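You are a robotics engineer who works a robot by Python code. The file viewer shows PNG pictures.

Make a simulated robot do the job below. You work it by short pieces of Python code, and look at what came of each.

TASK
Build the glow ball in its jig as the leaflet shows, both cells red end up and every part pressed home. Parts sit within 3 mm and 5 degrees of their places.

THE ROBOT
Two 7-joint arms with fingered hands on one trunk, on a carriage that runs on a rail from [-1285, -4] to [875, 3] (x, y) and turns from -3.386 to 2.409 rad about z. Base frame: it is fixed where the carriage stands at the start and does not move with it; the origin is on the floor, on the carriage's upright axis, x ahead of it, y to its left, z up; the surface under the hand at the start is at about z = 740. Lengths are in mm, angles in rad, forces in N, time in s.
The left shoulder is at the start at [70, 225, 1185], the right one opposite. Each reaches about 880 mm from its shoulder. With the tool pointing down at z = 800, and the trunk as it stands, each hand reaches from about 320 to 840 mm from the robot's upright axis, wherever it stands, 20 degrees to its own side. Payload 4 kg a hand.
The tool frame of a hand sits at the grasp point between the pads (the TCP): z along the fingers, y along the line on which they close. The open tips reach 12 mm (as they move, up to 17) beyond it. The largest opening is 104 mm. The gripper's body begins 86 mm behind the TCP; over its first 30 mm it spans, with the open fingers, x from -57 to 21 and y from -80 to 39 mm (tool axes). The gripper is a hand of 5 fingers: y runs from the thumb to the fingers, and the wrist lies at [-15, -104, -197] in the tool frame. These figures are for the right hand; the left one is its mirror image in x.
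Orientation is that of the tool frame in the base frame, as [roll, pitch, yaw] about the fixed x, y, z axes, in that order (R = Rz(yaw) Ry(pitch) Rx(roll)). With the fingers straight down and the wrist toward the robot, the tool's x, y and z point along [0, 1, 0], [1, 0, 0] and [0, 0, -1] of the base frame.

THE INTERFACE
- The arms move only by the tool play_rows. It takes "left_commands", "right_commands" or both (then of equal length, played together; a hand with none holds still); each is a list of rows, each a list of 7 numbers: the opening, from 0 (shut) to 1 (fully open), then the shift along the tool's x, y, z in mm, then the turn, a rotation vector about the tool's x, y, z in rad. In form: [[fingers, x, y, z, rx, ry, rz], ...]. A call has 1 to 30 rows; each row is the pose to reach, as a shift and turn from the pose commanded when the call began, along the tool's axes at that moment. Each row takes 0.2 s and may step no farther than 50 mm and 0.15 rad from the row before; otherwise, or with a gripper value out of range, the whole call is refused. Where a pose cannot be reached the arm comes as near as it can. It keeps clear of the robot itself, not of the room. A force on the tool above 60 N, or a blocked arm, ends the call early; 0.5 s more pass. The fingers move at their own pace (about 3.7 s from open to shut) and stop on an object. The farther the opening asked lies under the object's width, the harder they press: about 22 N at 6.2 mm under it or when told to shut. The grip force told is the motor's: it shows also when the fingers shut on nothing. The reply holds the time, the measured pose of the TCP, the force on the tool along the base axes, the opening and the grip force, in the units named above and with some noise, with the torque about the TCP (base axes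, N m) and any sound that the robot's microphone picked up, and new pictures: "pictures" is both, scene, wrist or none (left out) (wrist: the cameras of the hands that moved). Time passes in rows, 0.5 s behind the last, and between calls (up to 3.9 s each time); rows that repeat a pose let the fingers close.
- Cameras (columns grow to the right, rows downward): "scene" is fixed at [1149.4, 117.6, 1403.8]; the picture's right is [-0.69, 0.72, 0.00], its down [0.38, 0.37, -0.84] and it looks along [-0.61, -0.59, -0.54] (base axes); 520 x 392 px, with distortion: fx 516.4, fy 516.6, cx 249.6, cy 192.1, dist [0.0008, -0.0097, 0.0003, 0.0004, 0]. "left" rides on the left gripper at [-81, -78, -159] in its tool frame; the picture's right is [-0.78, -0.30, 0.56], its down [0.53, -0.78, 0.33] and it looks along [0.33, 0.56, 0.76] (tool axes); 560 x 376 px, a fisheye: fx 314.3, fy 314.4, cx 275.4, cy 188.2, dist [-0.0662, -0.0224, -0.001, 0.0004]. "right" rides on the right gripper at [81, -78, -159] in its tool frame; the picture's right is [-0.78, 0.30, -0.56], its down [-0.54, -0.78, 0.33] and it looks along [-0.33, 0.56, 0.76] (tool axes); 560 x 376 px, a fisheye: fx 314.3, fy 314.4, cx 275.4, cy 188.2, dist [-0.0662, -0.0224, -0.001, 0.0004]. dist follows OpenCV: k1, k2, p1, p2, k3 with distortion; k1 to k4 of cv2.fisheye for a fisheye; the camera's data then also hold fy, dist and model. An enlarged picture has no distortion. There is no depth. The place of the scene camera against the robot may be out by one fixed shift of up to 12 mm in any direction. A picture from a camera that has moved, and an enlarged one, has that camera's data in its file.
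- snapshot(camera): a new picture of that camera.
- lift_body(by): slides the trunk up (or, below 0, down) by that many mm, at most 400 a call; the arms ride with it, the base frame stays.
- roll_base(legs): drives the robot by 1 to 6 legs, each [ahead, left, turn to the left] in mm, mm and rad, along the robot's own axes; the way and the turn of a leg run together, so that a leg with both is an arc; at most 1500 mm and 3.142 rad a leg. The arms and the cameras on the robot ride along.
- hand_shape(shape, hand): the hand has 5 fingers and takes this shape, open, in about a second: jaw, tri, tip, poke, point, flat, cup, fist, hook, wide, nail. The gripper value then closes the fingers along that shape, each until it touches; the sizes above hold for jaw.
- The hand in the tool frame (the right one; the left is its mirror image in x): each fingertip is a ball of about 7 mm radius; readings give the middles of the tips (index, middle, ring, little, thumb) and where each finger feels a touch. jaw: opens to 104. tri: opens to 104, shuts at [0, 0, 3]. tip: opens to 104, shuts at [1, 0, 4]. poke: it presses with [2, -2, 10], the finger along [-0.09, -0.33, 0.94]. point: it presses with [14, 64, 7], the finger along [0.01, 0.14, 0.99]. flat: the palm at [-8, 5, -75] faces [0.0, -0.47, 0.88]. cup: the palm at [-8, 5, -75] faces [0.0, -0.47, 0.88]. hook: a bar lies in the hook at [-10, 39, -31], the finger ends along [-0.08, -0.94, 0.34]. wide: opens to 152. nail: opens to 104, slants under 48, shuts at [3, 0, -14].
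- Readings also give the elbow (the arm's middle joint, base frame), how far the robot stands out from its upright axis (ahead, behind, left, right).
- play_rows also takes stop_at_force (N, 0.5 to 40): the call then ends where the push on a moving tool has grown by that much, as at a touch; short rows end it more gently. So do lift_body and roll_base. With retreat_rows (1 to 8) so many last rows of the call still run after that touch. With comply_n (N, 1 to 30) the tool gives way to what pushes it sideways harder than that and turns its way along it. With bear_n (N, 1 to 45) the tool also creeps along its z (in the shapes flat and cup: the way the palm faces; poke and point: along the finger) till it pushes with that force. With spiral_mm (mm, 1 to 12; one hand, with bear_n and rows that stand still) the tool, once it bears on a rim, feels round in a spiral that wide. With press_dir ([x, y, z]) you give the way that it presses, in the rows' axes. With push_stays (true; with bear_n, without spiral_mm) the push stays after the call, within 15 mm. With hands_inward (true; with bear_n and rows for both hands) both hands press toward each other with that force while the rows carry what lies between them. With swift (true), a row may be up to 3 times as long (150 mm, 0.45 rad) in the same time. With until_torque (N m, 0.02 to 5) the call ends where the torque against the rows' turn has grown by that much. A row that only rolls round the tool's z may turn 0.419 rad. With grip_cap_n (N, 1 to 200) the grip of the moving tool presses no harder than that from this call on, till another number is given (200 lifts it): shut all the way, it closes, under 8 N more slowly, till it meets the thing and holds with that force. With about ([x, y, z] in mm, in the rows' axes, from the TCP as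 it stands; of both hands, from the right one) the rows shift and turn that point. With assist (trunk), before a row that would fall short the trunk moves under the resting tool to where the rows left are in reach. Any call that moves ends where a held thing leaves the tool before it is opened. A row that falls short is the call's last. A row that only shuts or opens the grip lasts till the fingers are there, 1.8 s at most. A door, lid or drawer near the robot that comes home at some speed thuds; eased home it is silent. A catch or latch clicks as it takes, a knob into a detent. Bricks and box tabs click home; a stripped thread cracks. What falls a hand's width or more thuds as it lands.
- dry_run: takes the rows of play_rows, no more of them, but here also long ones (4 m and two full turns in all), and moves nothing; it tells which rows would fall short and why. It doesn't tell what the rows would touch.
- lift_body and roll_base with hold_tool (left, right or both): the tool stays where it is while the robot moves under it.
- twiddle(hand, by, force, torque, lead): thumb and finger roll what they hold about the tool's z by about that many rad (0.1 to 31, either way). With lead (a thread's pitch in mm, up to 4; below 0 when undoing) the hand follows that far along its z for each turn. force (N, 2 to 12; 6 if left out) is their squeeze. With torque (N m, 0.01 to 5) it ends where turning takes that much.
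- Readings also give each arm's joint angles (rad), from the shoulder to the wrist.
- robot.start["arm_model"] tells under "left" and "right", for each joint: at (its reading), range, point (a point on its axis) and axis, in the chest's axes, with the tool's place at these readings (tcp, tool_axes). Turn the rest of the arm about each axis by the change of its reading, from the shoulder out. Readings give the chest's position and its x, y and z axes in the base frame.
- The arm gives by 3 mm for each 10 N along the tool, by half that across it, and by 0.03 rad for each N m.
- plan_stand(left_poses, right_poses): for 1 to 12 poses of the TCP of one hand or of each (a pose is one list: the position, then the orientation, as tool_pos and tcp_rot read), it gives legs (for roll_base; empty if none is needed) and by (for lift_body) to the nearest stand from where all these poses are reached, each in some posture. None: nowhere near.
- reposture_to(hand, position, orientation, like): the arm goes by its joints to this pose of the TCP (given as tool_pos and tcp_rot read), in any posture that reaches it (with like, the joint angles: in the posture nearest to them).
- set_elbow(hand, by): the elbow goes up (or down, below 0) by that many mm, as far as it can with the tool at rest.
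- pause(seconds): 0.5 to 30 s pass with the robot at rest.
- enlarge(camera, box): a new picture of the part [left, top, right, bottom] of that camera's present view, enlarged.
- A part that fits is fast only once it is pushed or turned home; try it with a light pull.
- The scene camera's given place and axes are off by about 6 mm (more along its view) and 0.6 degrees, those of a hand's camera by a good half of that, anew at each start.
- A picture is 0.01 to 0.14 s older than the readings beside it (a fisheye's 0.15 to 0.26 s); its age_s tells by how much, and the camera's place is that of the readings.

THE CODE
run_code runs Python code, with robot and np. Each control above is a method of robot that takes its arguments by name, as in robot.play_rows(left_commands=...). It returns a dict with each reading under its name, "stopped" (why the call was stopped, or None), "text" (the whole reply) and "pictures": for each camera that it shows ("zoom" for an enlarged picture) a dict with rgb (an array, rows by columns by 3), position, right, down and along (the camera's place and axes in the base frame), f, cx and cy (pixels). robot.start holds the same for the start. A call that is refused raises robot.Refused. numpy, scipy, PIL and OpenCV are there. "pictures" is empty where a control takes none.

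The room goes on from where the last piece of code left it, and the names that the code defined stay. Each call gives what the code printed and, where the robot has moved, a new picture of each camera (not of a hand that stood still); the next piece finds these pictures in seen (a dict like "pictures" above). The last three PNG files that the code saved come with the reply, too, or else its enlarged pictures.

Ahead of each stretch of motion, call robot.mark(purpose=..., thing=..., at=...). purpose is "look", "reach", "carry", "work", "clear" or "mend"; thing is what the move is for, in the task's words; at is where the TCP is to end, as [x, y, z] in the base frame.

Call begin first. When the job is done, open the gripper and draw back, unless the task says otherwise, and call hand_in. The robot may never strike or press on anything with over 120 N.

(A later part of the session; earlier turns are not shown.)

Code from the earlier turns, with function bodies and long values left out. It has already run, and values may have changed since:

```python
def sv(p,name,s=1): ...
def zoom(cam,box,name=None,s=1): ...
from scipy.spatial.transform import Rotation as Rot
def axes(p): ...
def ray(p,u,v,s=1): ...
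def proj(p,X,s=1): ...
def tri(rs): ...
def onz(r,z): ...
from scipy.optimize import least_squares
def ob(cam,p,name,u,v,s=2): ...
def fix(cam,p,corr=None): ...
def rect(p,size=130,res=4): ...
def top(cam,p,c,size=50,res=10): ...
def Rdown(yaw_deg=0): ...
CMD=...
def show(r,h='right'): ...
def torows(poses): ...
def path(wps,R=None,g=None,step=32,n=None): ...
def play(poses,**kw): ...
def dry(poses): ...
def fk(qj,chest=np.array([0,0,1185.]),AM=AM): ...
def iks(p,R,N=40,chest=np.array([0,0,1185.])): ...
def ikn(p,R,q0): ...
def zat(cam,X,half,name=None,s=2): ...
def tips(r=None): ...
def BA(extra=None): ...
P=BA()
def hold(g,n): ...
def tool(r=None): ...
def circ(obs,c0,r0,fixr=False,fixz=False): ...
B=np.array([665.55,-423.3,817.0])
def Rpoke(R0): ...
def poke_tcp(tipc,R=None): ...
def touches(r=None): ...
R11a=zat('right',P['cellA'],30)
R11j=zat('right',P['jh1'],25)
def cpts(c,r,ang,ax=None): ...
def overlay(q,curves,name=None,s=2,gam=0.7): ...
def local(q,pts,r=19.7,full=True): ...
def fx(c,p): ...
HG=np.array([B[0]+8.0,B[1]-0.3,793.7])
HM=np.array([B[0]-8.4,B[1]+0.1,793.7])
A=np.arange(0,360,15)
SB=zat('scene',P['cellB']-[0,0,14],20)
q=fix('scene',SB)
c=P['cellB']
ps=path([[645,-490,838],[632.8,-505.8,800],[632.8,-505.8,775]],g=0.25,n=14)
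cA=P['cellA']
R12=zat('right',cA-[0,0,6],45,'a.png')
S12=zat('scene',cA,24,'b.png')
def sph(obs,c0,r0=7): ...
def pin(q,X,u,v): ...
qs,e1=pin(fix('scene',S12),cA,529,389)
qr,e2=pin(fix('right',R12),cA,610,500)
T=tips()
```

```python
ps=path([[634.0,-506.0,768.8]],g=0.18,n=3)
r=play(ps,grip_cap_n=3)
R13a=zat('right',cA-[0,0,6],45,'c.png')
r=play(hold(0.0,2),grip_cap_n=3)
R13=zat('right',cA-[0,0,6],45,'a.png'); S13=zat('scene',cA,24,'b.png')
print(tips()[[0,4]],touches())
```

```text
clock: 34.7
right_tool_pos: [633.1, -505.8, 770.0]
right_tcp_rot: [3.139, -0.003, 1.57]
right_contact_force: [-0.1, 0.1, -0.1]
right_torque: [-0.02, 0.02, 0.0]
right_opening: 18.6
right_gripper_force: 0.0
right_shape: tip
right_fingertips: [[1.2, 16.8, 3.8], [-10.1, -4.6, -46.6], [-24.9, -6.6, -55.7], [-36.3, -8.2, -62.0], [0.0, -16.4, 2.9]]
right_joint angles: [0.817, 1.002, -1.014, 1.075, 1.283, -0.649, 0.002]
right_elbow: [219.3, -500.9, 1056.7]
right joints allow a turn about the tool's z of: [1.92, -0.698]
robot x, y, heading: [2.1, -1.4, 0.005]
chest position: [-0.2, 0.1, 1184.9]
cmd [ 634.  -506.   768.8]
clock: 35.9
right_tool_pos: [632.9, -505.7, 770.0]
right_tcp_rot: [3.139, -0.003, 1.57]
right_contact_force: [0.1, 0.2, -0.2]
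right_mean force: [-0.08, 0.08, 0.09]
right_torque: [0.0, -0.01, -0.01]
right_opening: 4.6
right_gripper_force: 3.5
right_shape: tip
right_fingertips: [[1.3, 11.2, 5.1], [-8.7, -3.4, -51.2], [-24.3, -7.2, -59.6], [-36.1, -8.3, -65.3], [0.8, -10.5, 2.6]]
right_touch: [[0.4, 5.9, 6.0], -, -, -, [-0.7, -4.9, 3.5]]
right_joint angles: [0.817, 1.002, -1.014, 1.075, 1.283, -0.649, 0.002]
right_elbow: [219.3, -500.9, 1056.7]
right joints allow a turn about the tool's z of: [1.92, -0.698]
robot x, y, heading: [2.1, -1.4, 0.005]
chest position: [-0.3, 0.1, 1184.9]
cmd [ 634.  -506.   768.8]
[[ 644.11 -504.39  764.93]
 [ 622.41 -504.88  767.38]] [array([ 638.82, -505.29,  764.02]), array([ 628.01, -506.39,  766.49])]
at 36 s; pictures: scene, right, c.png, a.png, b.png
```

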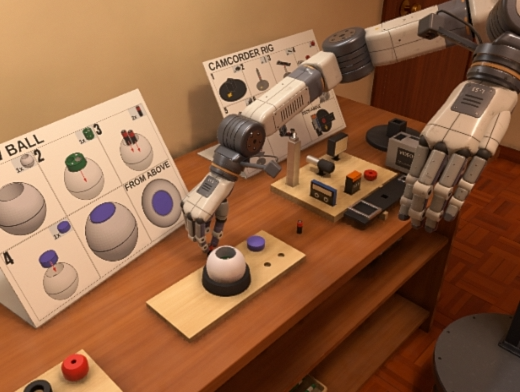

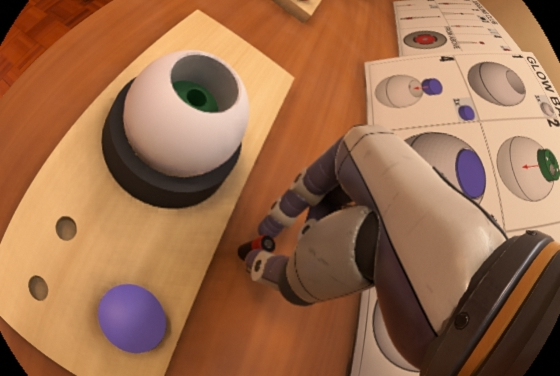

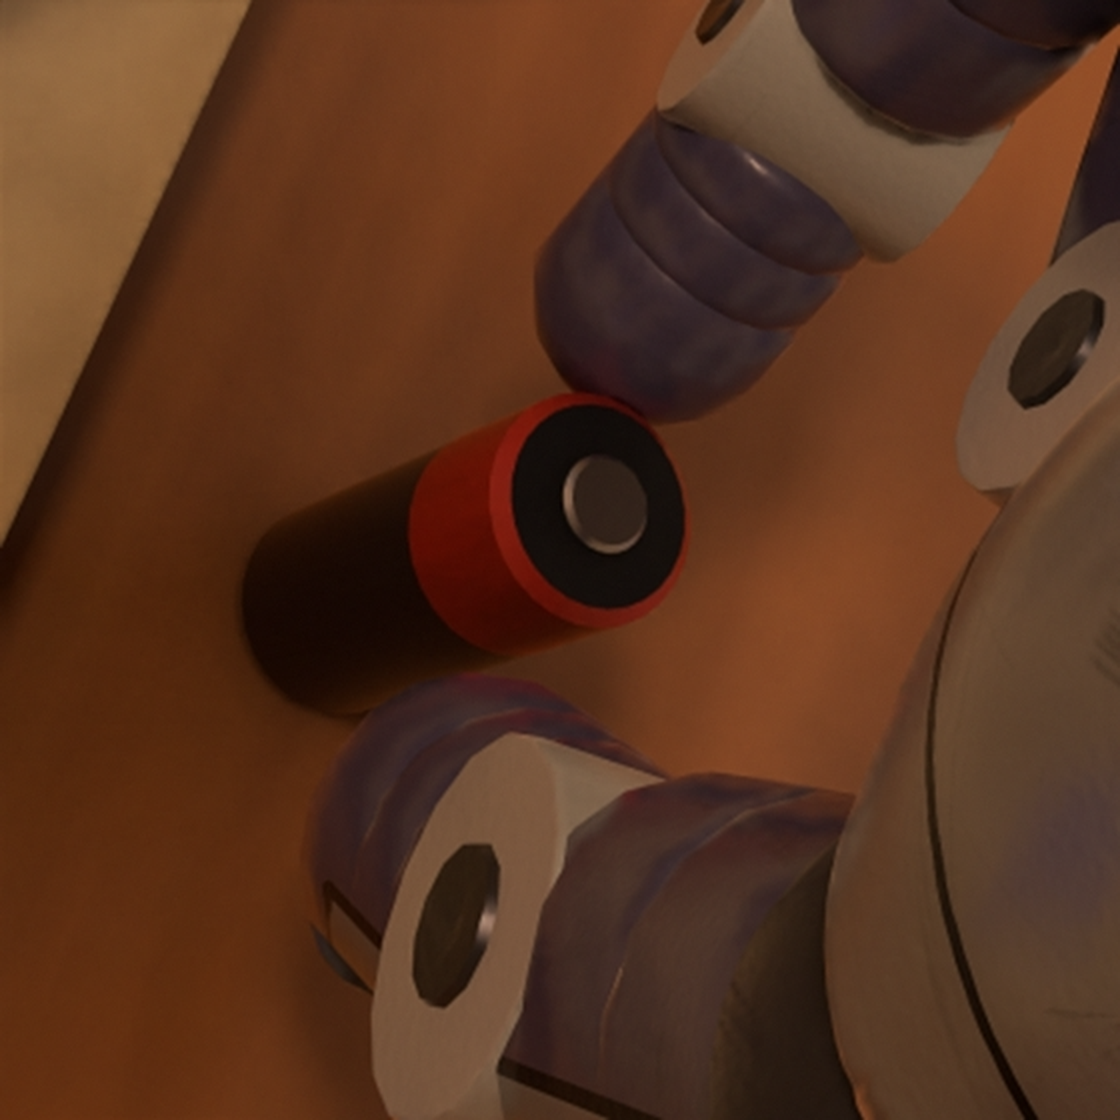

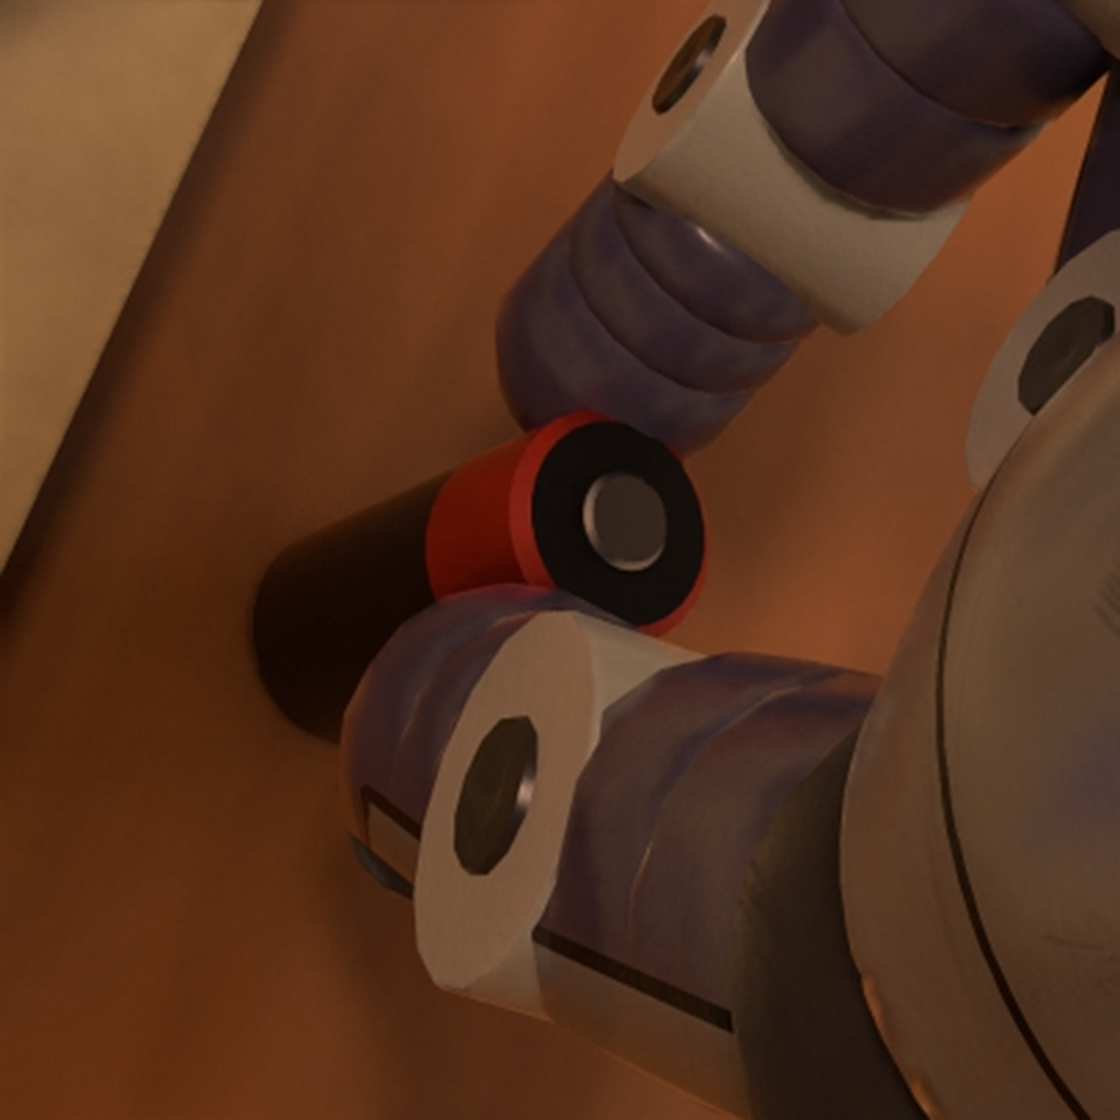

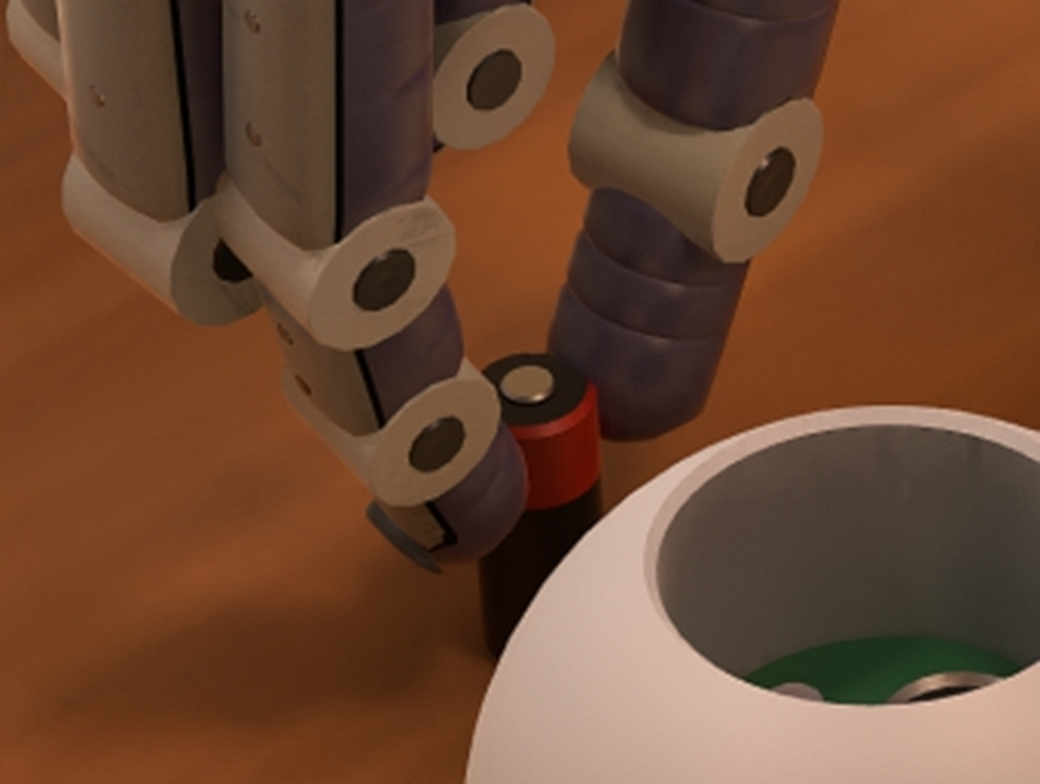

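```python
tg=np.array([HM[0]-0.3,HM[1]+1.2,848.])
robot.mark(purpose='carry',thing='first cell',at=[float(tg[0]),float(tg[1]),828])
p0=CMD['p'].copy()
ps=path([p0+[0,0,40],np.r_[p0[:2]+(tg[:2]-p0[:2])*0.25,852],np.r_[p0[:2]+(tg[:2]-p0[:2])*0.75,862],tg+[0,0,6],tg],n=13)
r=play(ps+ps[-1:])
cN=np.array([HM[0],HM[1],835])
R14=zat('right',cN,50,'a.png'); S14=zat('scene',cN-[0,0,3],26,'b.png'); L14=zat('left',cN,16,'c.png')
```

```text
clock: 38.8
right_tool_pos: [657.3, -422.7, 847.7]
right_tcp_rot: [3.139, -0.003, 1.57]
right_contact_force: [-0.1, -0.1, 0.3]
right_torque: [-0.01, 0.02, -0.02]
right_opening: 4.5
right_gripper_force: 3.6
right_shape: tip
right_fingertips: [[1.3, 11.2, 5.1], [-9.6, -3.2, -53.4], [-23.9, -6.4, -60.3], [-36.6, -6.8, -65.7], [0.8, -10.5, 2.6]]
right_touch: [[0.1, 7.2, 4.6], -, -, -, [-0.9, -6.0, 2.9]]
right_joint angles: [0.946, 0.991, -1.031, 1.325, 1.054, -0.866, 0.337]
right_elbow: [239.4, -499.1, 1078.6]
right joints allow a turn about the tool's z of: [2.094, -1.222]
robot x, y, heading: [2.1, -1.4, 0.005]
chest position: [-0.2, -1.3, 1185.1]
cmd [ 656.85 -422.    848.  ]
at 39 s; pictures: scene, right, a.png, b.png, c.png
```

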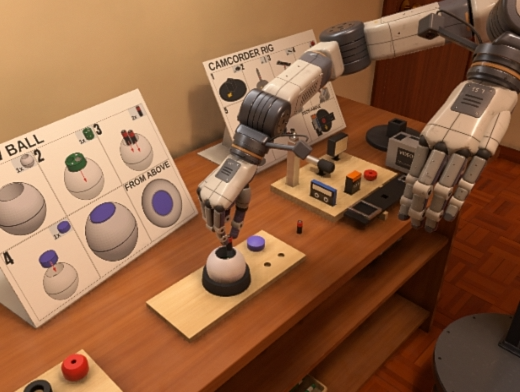

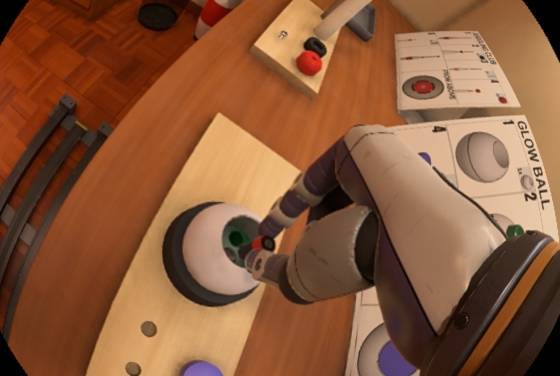

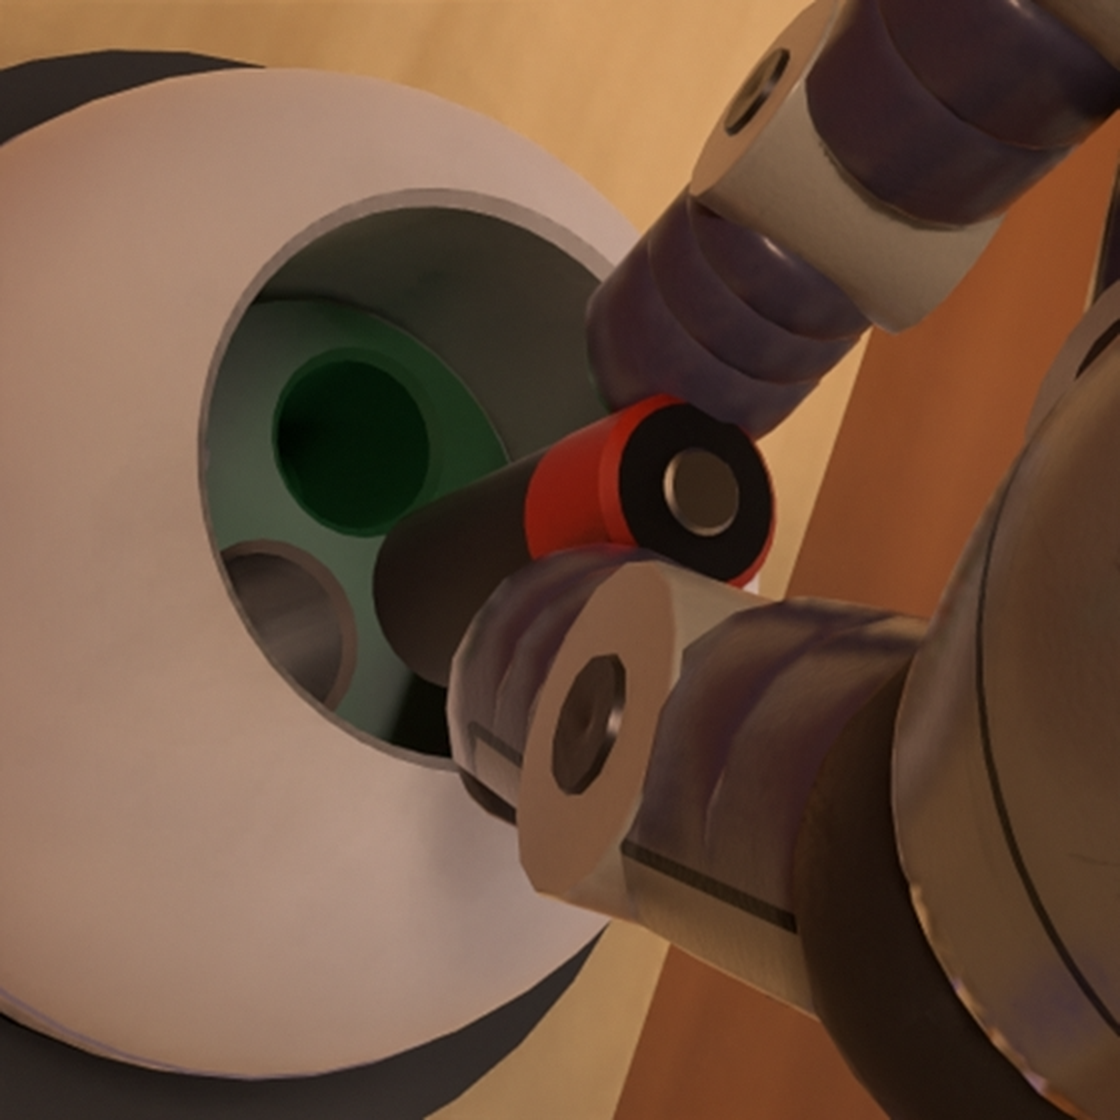

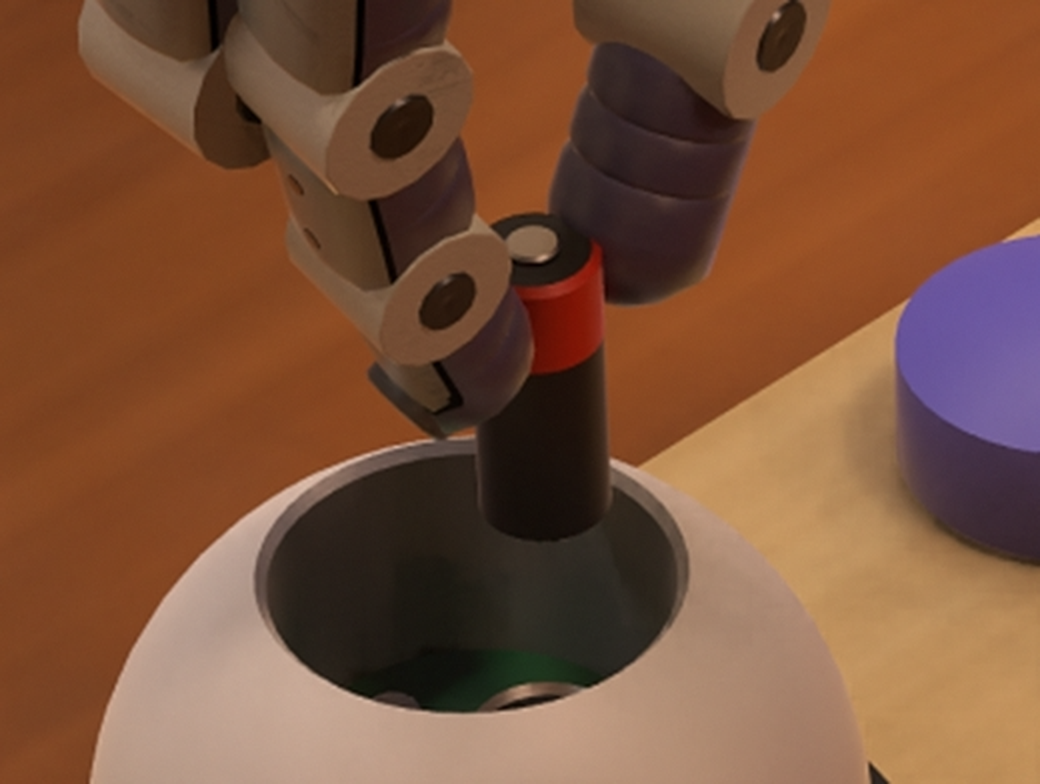

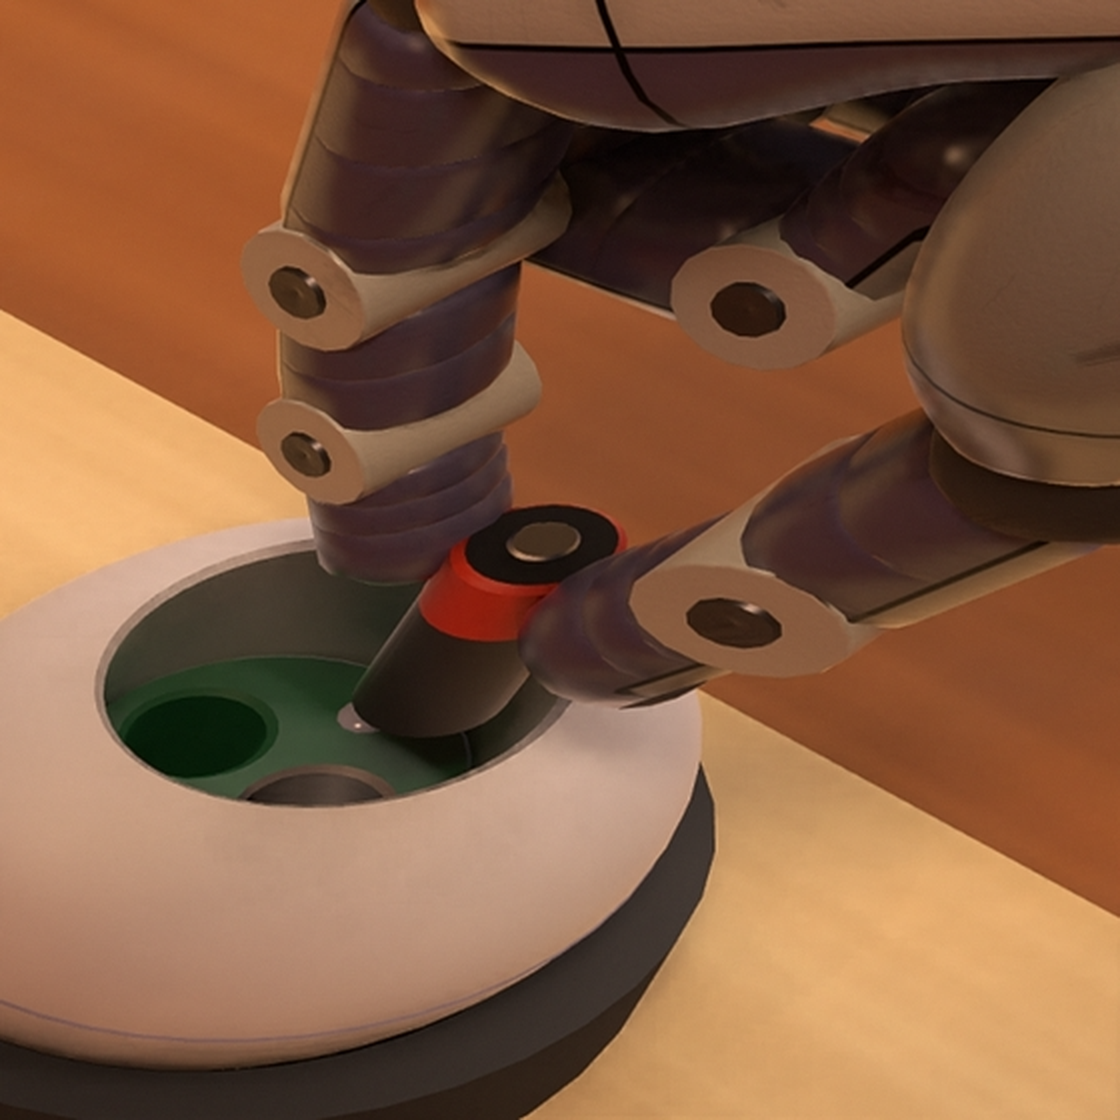

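```python
def cellfit(views,n0,Lb=29.7,prior=None):
    # views: (q, nub uv, bottom pts, side pts, red band lower edge pts)
    def res(x):
        N=x[:3]; a=np.array([x[3],x[4],1.]); a/=np.linalg.norm(a); r=[]
        for q,nub,bot,side,band in views:
            if nub:
                o,d=ray(q,*nub,2); r+=list(np.cross(N-o,d)*1.5)
            for pts,L in ((bot,x[5]),(band,x[6])):
                c=N-a*L
                for u,v in pts:
                    o,d=ray(q,u,v,2); X=o+d*((c-o)@a)/(d@a); r.append((np.linalg.norm(X-c)-6)*0.8)
            for u,v in side:
                o,d=ray(q,u,v,2); n=np.cross(a,d); r.append(abs((N-o)@n)/np.linalg.norm(n)-6)
        r+=[(x[5]-Lb)*1,(x[6]-10.3)*.2]
        if prior is not None: r+=list((x[3:5]-prior)*10)
        return r
    s=least_squares(res,np.r_[n0,0,0,Lb,10.3]); x=s.x; a=np.array([x[3],x[4],1.]); a/=np.linalg.norm(a)
    print('nub',x[:3],'tilt deg',np.degrees(x[3:5]),'L',x[5:],'bottom',x[:3]-30.2*a,'maxres',np.abs(s.fun).max().round(2))
    return x[:3],a
def loc(c,p,pts):
    q,t=local(fx(c,p),pts,full=False); print(c,t,max(abs(np.linalg.norm(onz(ray(q,u,v,2),B[2])[:2]-B[:2])-19.7) for u,v in pts).round(2)); return q
qr=loc('right',R14,[(198,455),(214,355),(270,258),(350,203),(430,189),(520,203),(600,255),(222,570),(280,675),(360,745),(440,770)])
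qs=loc('scene',S14,[(254,577),(280,512),(340,467),(410,446),(640,490),(680,535),(690,572),(660,645),(580,695),(470,714),(370,699),(290,651)])
ql=loc('left',L14,[(95,690),(122,622),(210,560),(290,538),(130,757),(210,797),(320,809),(440,790),(530,745),(567,708)])
N,a=cellfit([(qr,(704,490),[(373,590),(381,545),(385,640),(415,674),(440,685)],[(430,502),(500,468),(570,433),(620,408)],[(525,515),(533,472),(530,550)]),
 (qs,(532,242),[(490,523),(515,537),(545,541),(575,536),(600,522)],[(477,430),(479,490),(604,290),(607,380),(610,480)],[(545,373),(575,367),(598,353)]),
 (ql,(546,539),[(353,708),(375,730),(420,738),(460,732),(488,718)],[(365,678),(400,625),(440,565),(505,702),(520,680)],[(420,605),(440,631),(480,641),(515,638)])],cN+[0,0,12])
print('hole',HM)
def showcell(qq,N,a,H,names=('a.png','b.png','c.png')):
    cv=[cpts(B,19.7,A),cpts(N-a*2.0,6,A,a),cpts(N-a*29.7,6,A,a),cpts(HM,7,A),cpts(HG,7,A)]
    for q,n in zip(qq,names): overlay(q,cv,n,1.5)
showcell((qr,qs,ql),N,a,HM)
```

```text
right [-0.06  0.59  1.16] 0.23
scene [0.26 0.25 0.44] 0.6
left [ 1.28 -2.68 -4.41] 0.45
nub [ 656.85 -423.58  850.09] tilt deg [1.63 0.56] L [29.9  10.48] bottom [ 655.99 -423.88  819.9 ] maxres 0.66
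hole [ 657.15 -423.2   793.7 ]
at 39 s; pictures: a.png, b.png, c.png
```

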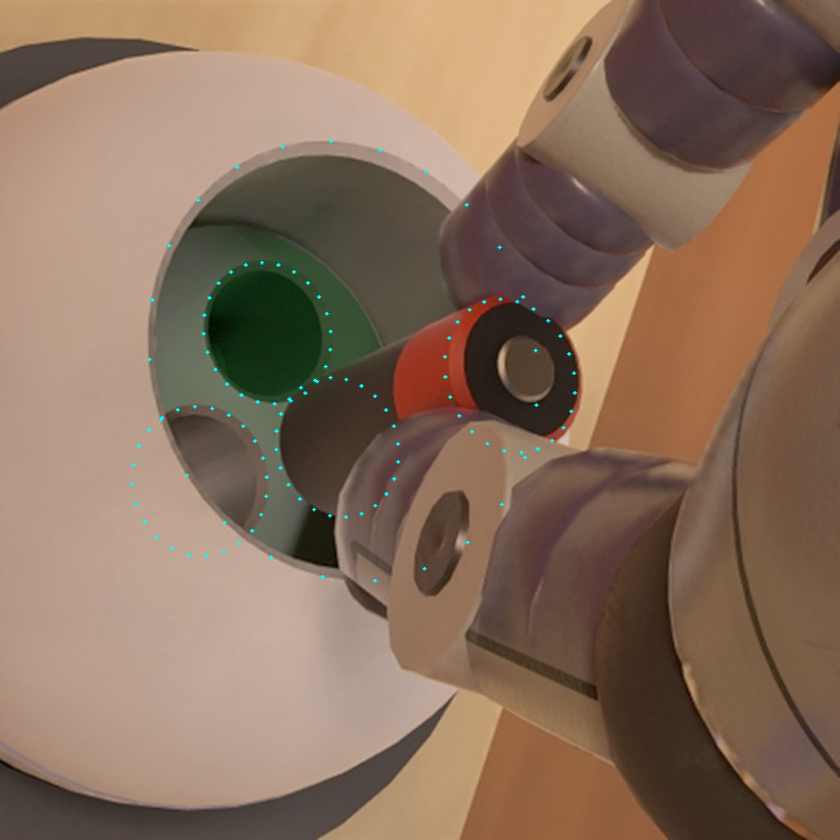

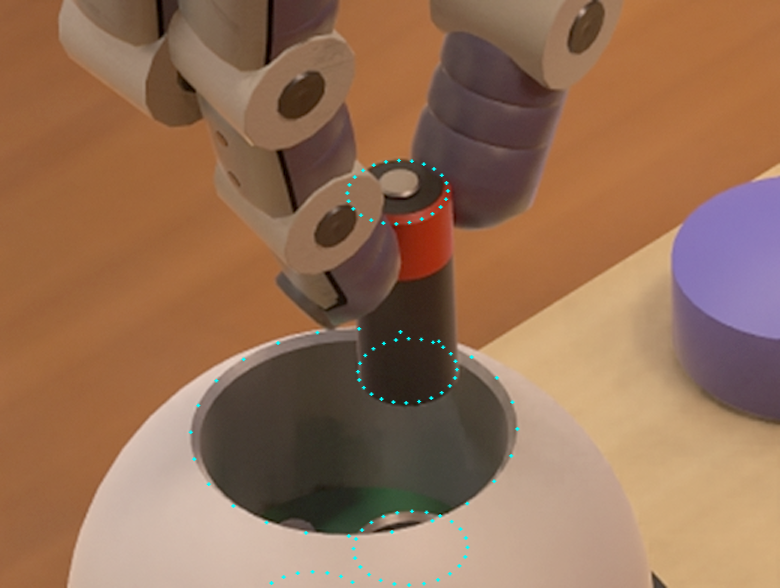

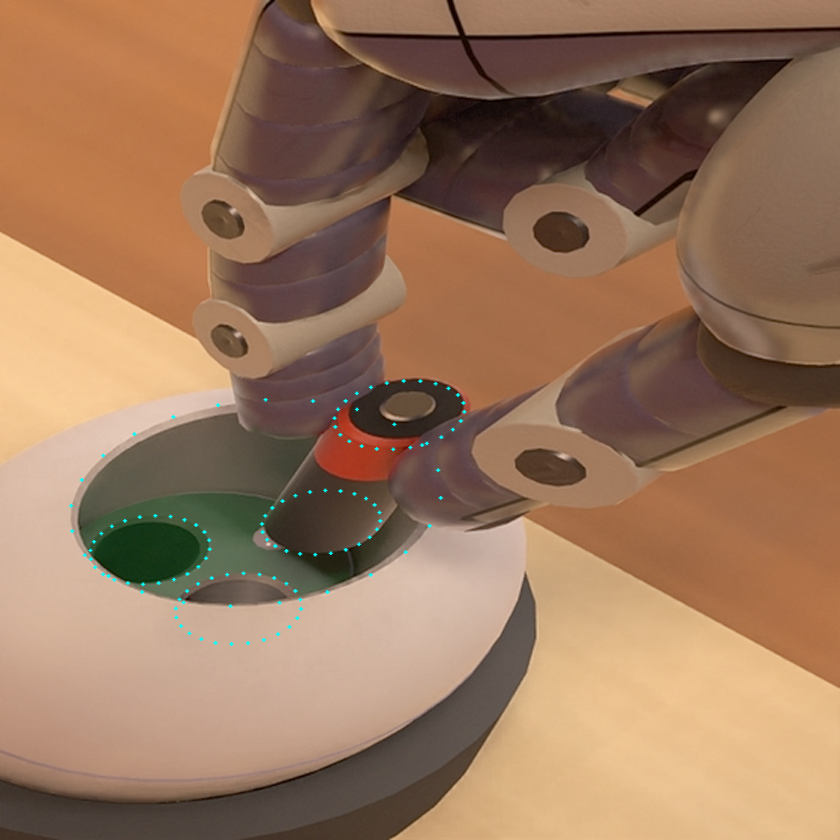

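```python
N14,a14=N,a
Rn=Rot.from_rotvec(np.radians([0.3,-1.2,0]))*CMD['R']
tg=np.array([657.3+0.45,-422.7+0.5,826.7])
ps=path([tg],R=Rn,n=5)
r=play(ps+ps[-1:],stop_at_force=2.5)
cN=np.array([HM[0]+3,HM[1],817])
R15=zat('right',cN,48,'a.png'); S15=zat('scene',cN+[0,0,3],22,'b.png'); L15=zat('left',cN,15,'c.png')
```

```text
clock: 40.3
right_tool_pos: [657.0, -423.1, 826.4]
right_tcp_rot: [3.12, -0.009, 1.57]
right_contact_force: [-0.5, 0.3, -0.3]
right_torque: [0.0, 0.0, 0.03]
right_opening: 4.5
right_gripper_force: 2.9
right_shape: tip
right_fingertips: [[1.3, 11.2, 5.1], [-9.6, -3.2, -53.4], [-23.9, -6.4, -60.3], [-36.6, -6.8, -65.7], [1.4, -11.7, 3.2]]
right_touch: [[-0.1, 6.9, 5.2], -, -, -, [0.6, -6.1, 4.1]]
right_joint angles: [0.906, 0.981, -1.031, 1.304, 1.038, -0.803, 0.339]
right_elbow: [234.5, -500.9, 1071.2]
right joints allow a turn about the tool's z of: [2.094, -1.222]
robot x, y, heading: [2.1, -1.4, 0.005]
chest position: [-0.3, -1.3, 1185.1]
cmd [ 657.75 -422.2   826.7 ]
at 40 s; pictures: scene, right, a.png, b.png, c.png
```

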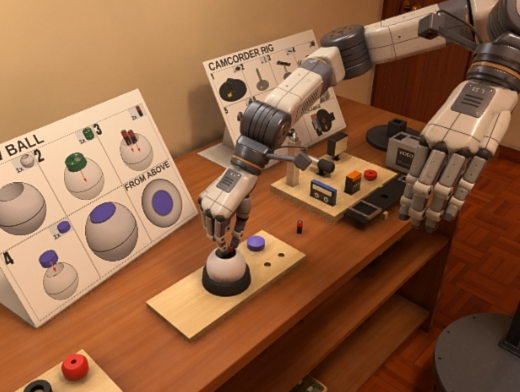

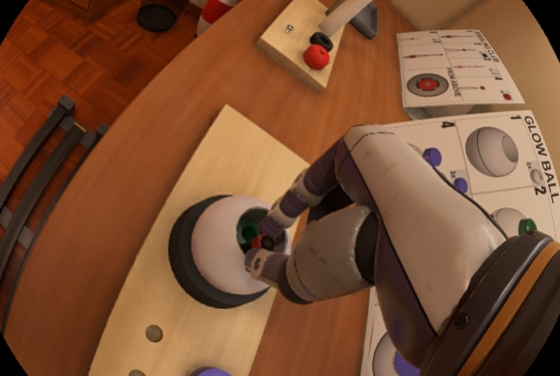

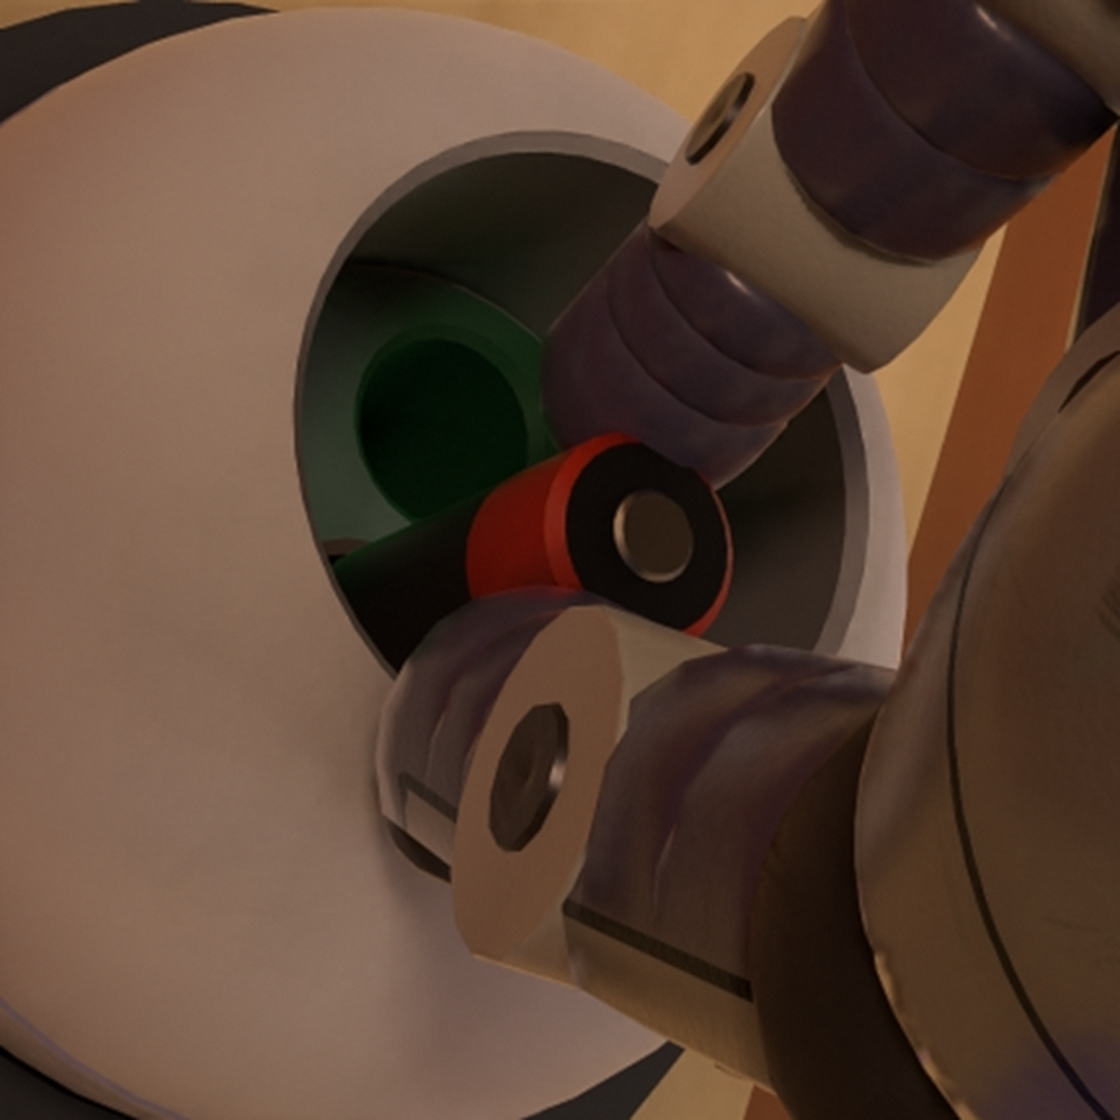

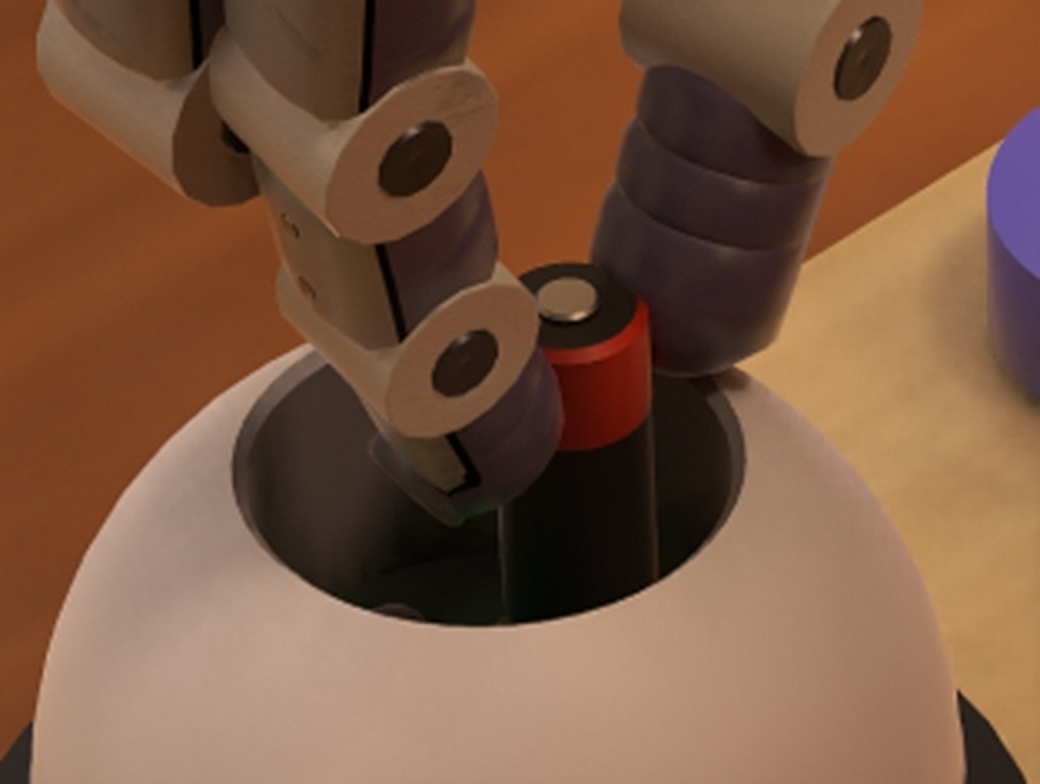

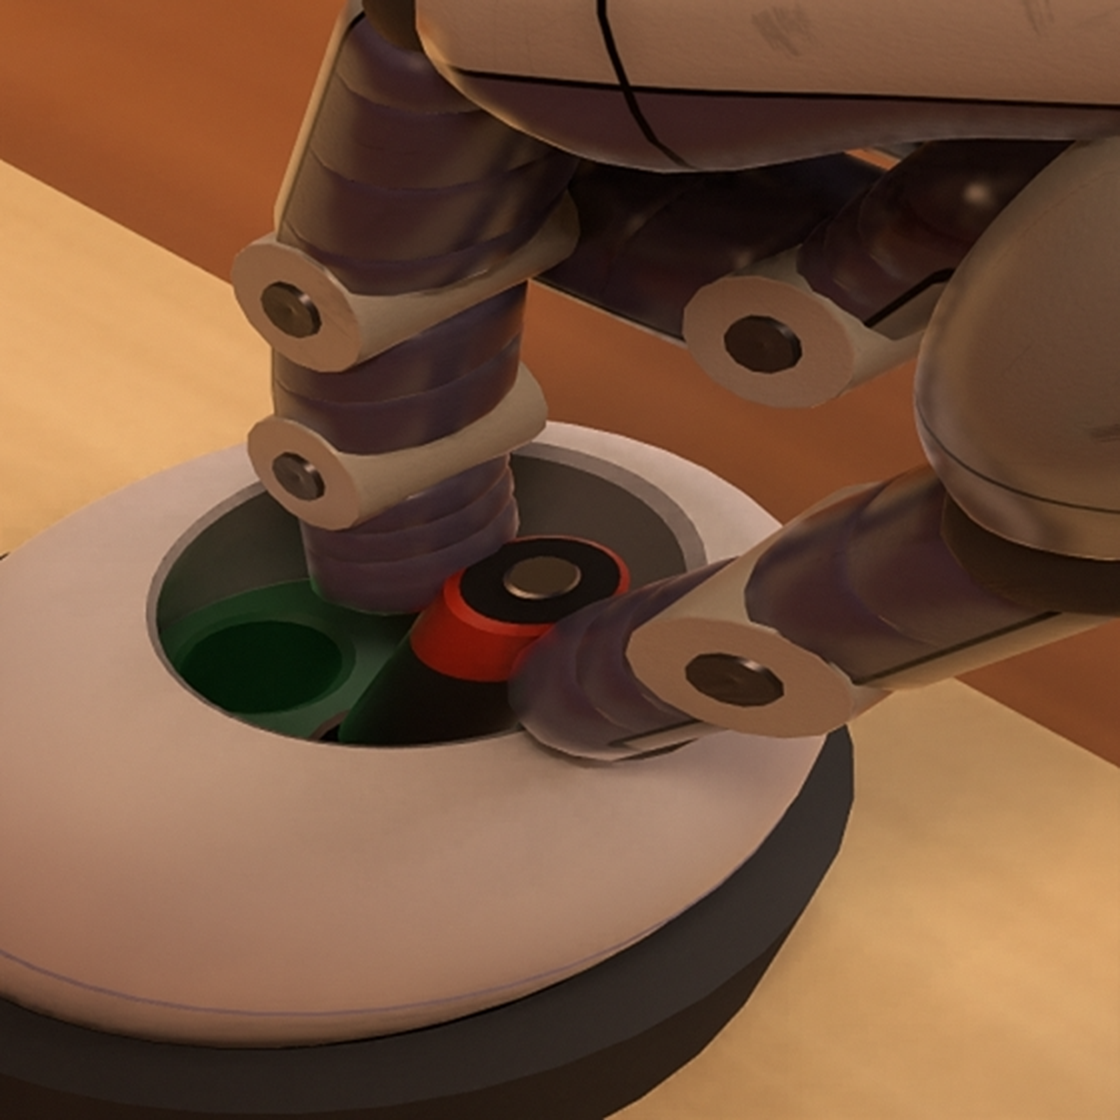

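```python
qr=loc('right',R15,[(293,410),(310,305),(365,207),(450,148),(540,130),(610,139),(660,158),(305,505),(335,595),(385,670),(855,405),(869,500),(862,590),(843,645)])
qs=loc('scene',S15,[(232,468),(250,403),(295,358),(730,405),(746,460),(715,540),(620,607),(490,629),(370,611),(270,549)])
ql=loc('left',L15,[(146,612),(172,542),(250,480),(540,444),(620,468),(690,520),(707,560),(180,682),(270,731),(400,748),(500,736)])
N,a=cellfit([(qr,(656,535),[],[(345,555),(400,529),(470,497),(550,459)],[(467,560),(475,520),(471,592)]),
 (qs,(567,298),[],[(498,530),(501,600),(651,350),(653,450),(658,560)],[(580,450),(615,443),(642,425)]),
 (ql,(543,576),[],[(345,724),(380,675),(430,605)],[(412,642),(435,671),(475,681),(510,678)])],cN+[0,0,12],prior=np.radians([0.5,0.2]))
print('hole',HM)
cv=[cpts(B,19.7,A),cpts(N-a*2.0,6,A,a),cpts(N-a*29.7,6,A,a),cpts(HM,7,A),cpts(HG,7,A)]
for q,n in zip((qr,qs,ql),'abc'): overlay(q,cv,n+'.png',2,0.5)
```

```text
right [ 0.55 -0.11 -1.17] 0.13
scene [-0.3  -0.83 -0.86] 0.57
left [ 0.39 -0.68 -1.23] 0.39
nub [ 657.03 -423.23  828.23] tilt deg [0.74 0.09] L [29.7  10.28] bottom [ 656.64 -423.28  798.03] maxres 0.3
hole [ 657.15 -423.2   793.7 ]
at 40 s; pictures: a.png, b.png, c.png
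```

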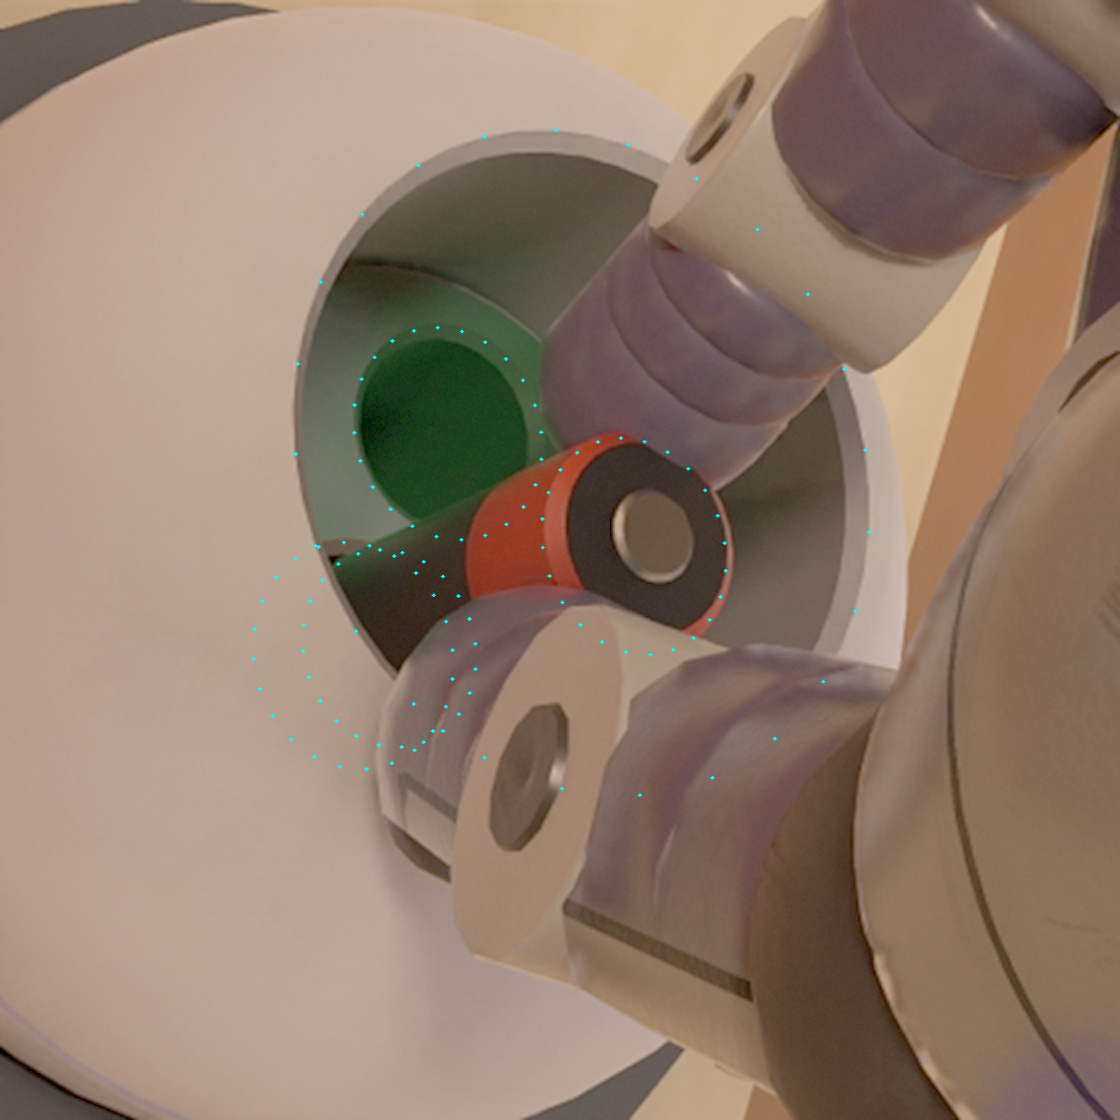

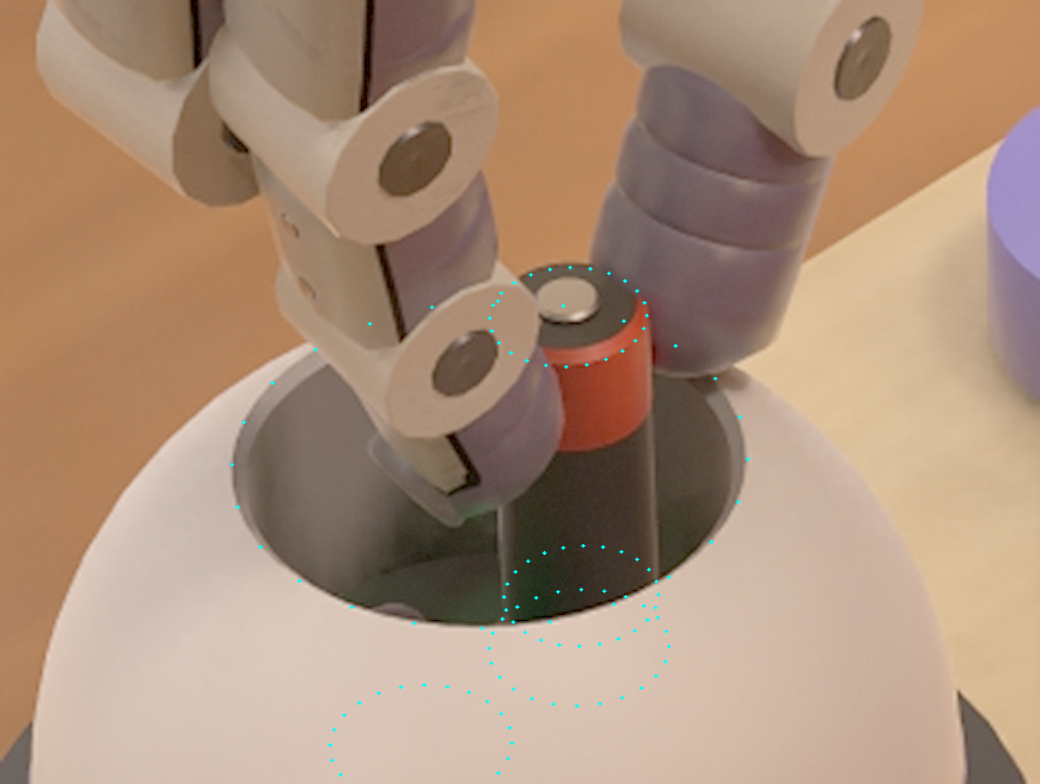

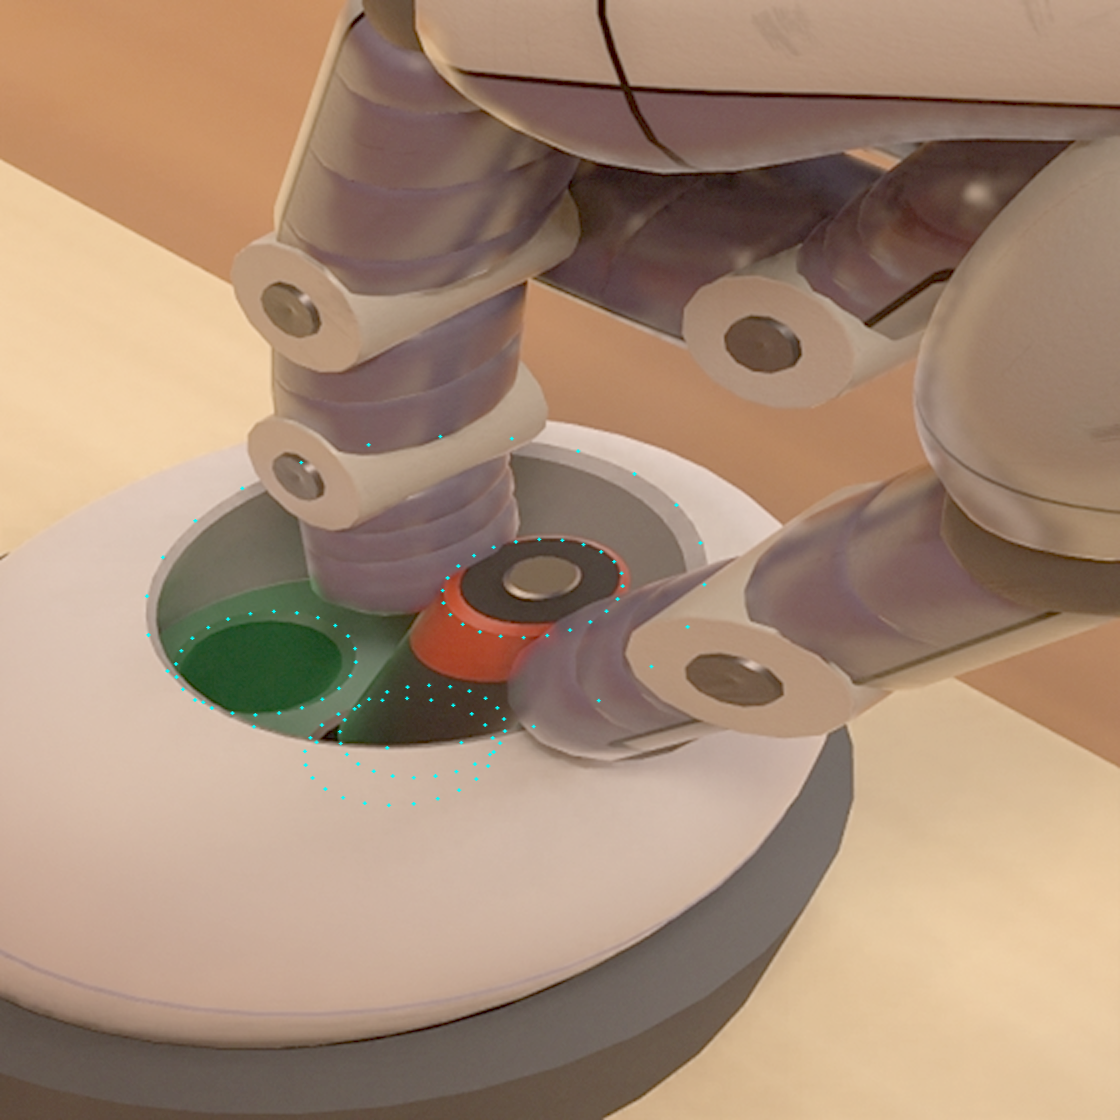

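```python
robot.mark(purpose='clear',thing='first cell',at=[657,-423,850])
r=play(hold(0.16,1))
R16=zat('right',cN,48); S16=zat('scene',cN+[0,0,3],22); L16=zat('left',cN,15)
for q,n in zip((R16,S16,L16),'abc'): overlay(q,[],n+'.png',1.5,0.55)
```

```text
clock: 41.7
right_tool_pos: [657.0, -423.2, 826.2]
right_tcp_rot: [3.12, -0.009, 1.57]
right_contact_force: [-0.1, 0.1, 0.4]
right_mean force: [0.2, 0.22, 0.19]
right_torque: [0.02, -0.01, -0.01]
right_opening: 17.7
right_gripper_force: 0.1
right_shape: tip
right_fingertips: [[-0.8, 15.3, 3.8], [-9.3, -4.3, -49.5], [-24.2, -6.6, -55.6], [-36.9, -8.6, -62.2], [-0.7, -17.1, 2.7]]
right_joint angles: [0.906, 0.981, -1.031, 1.304, 1.038, -0.803, 0.34]
right_elbow: [234.5, -500.9, 1071.2]
right joints allow a turn about the tool's z of: [2.094, -1.222]
robot x, y, heading: [2.1, -1.4, 0.005]
chest position: [-0.2, -1.3, 1185.1]
cmd [ 657.75 -422.2   826.7 ]
at 42 s; pictures: scene, right, a.png, b.png, c.png
```

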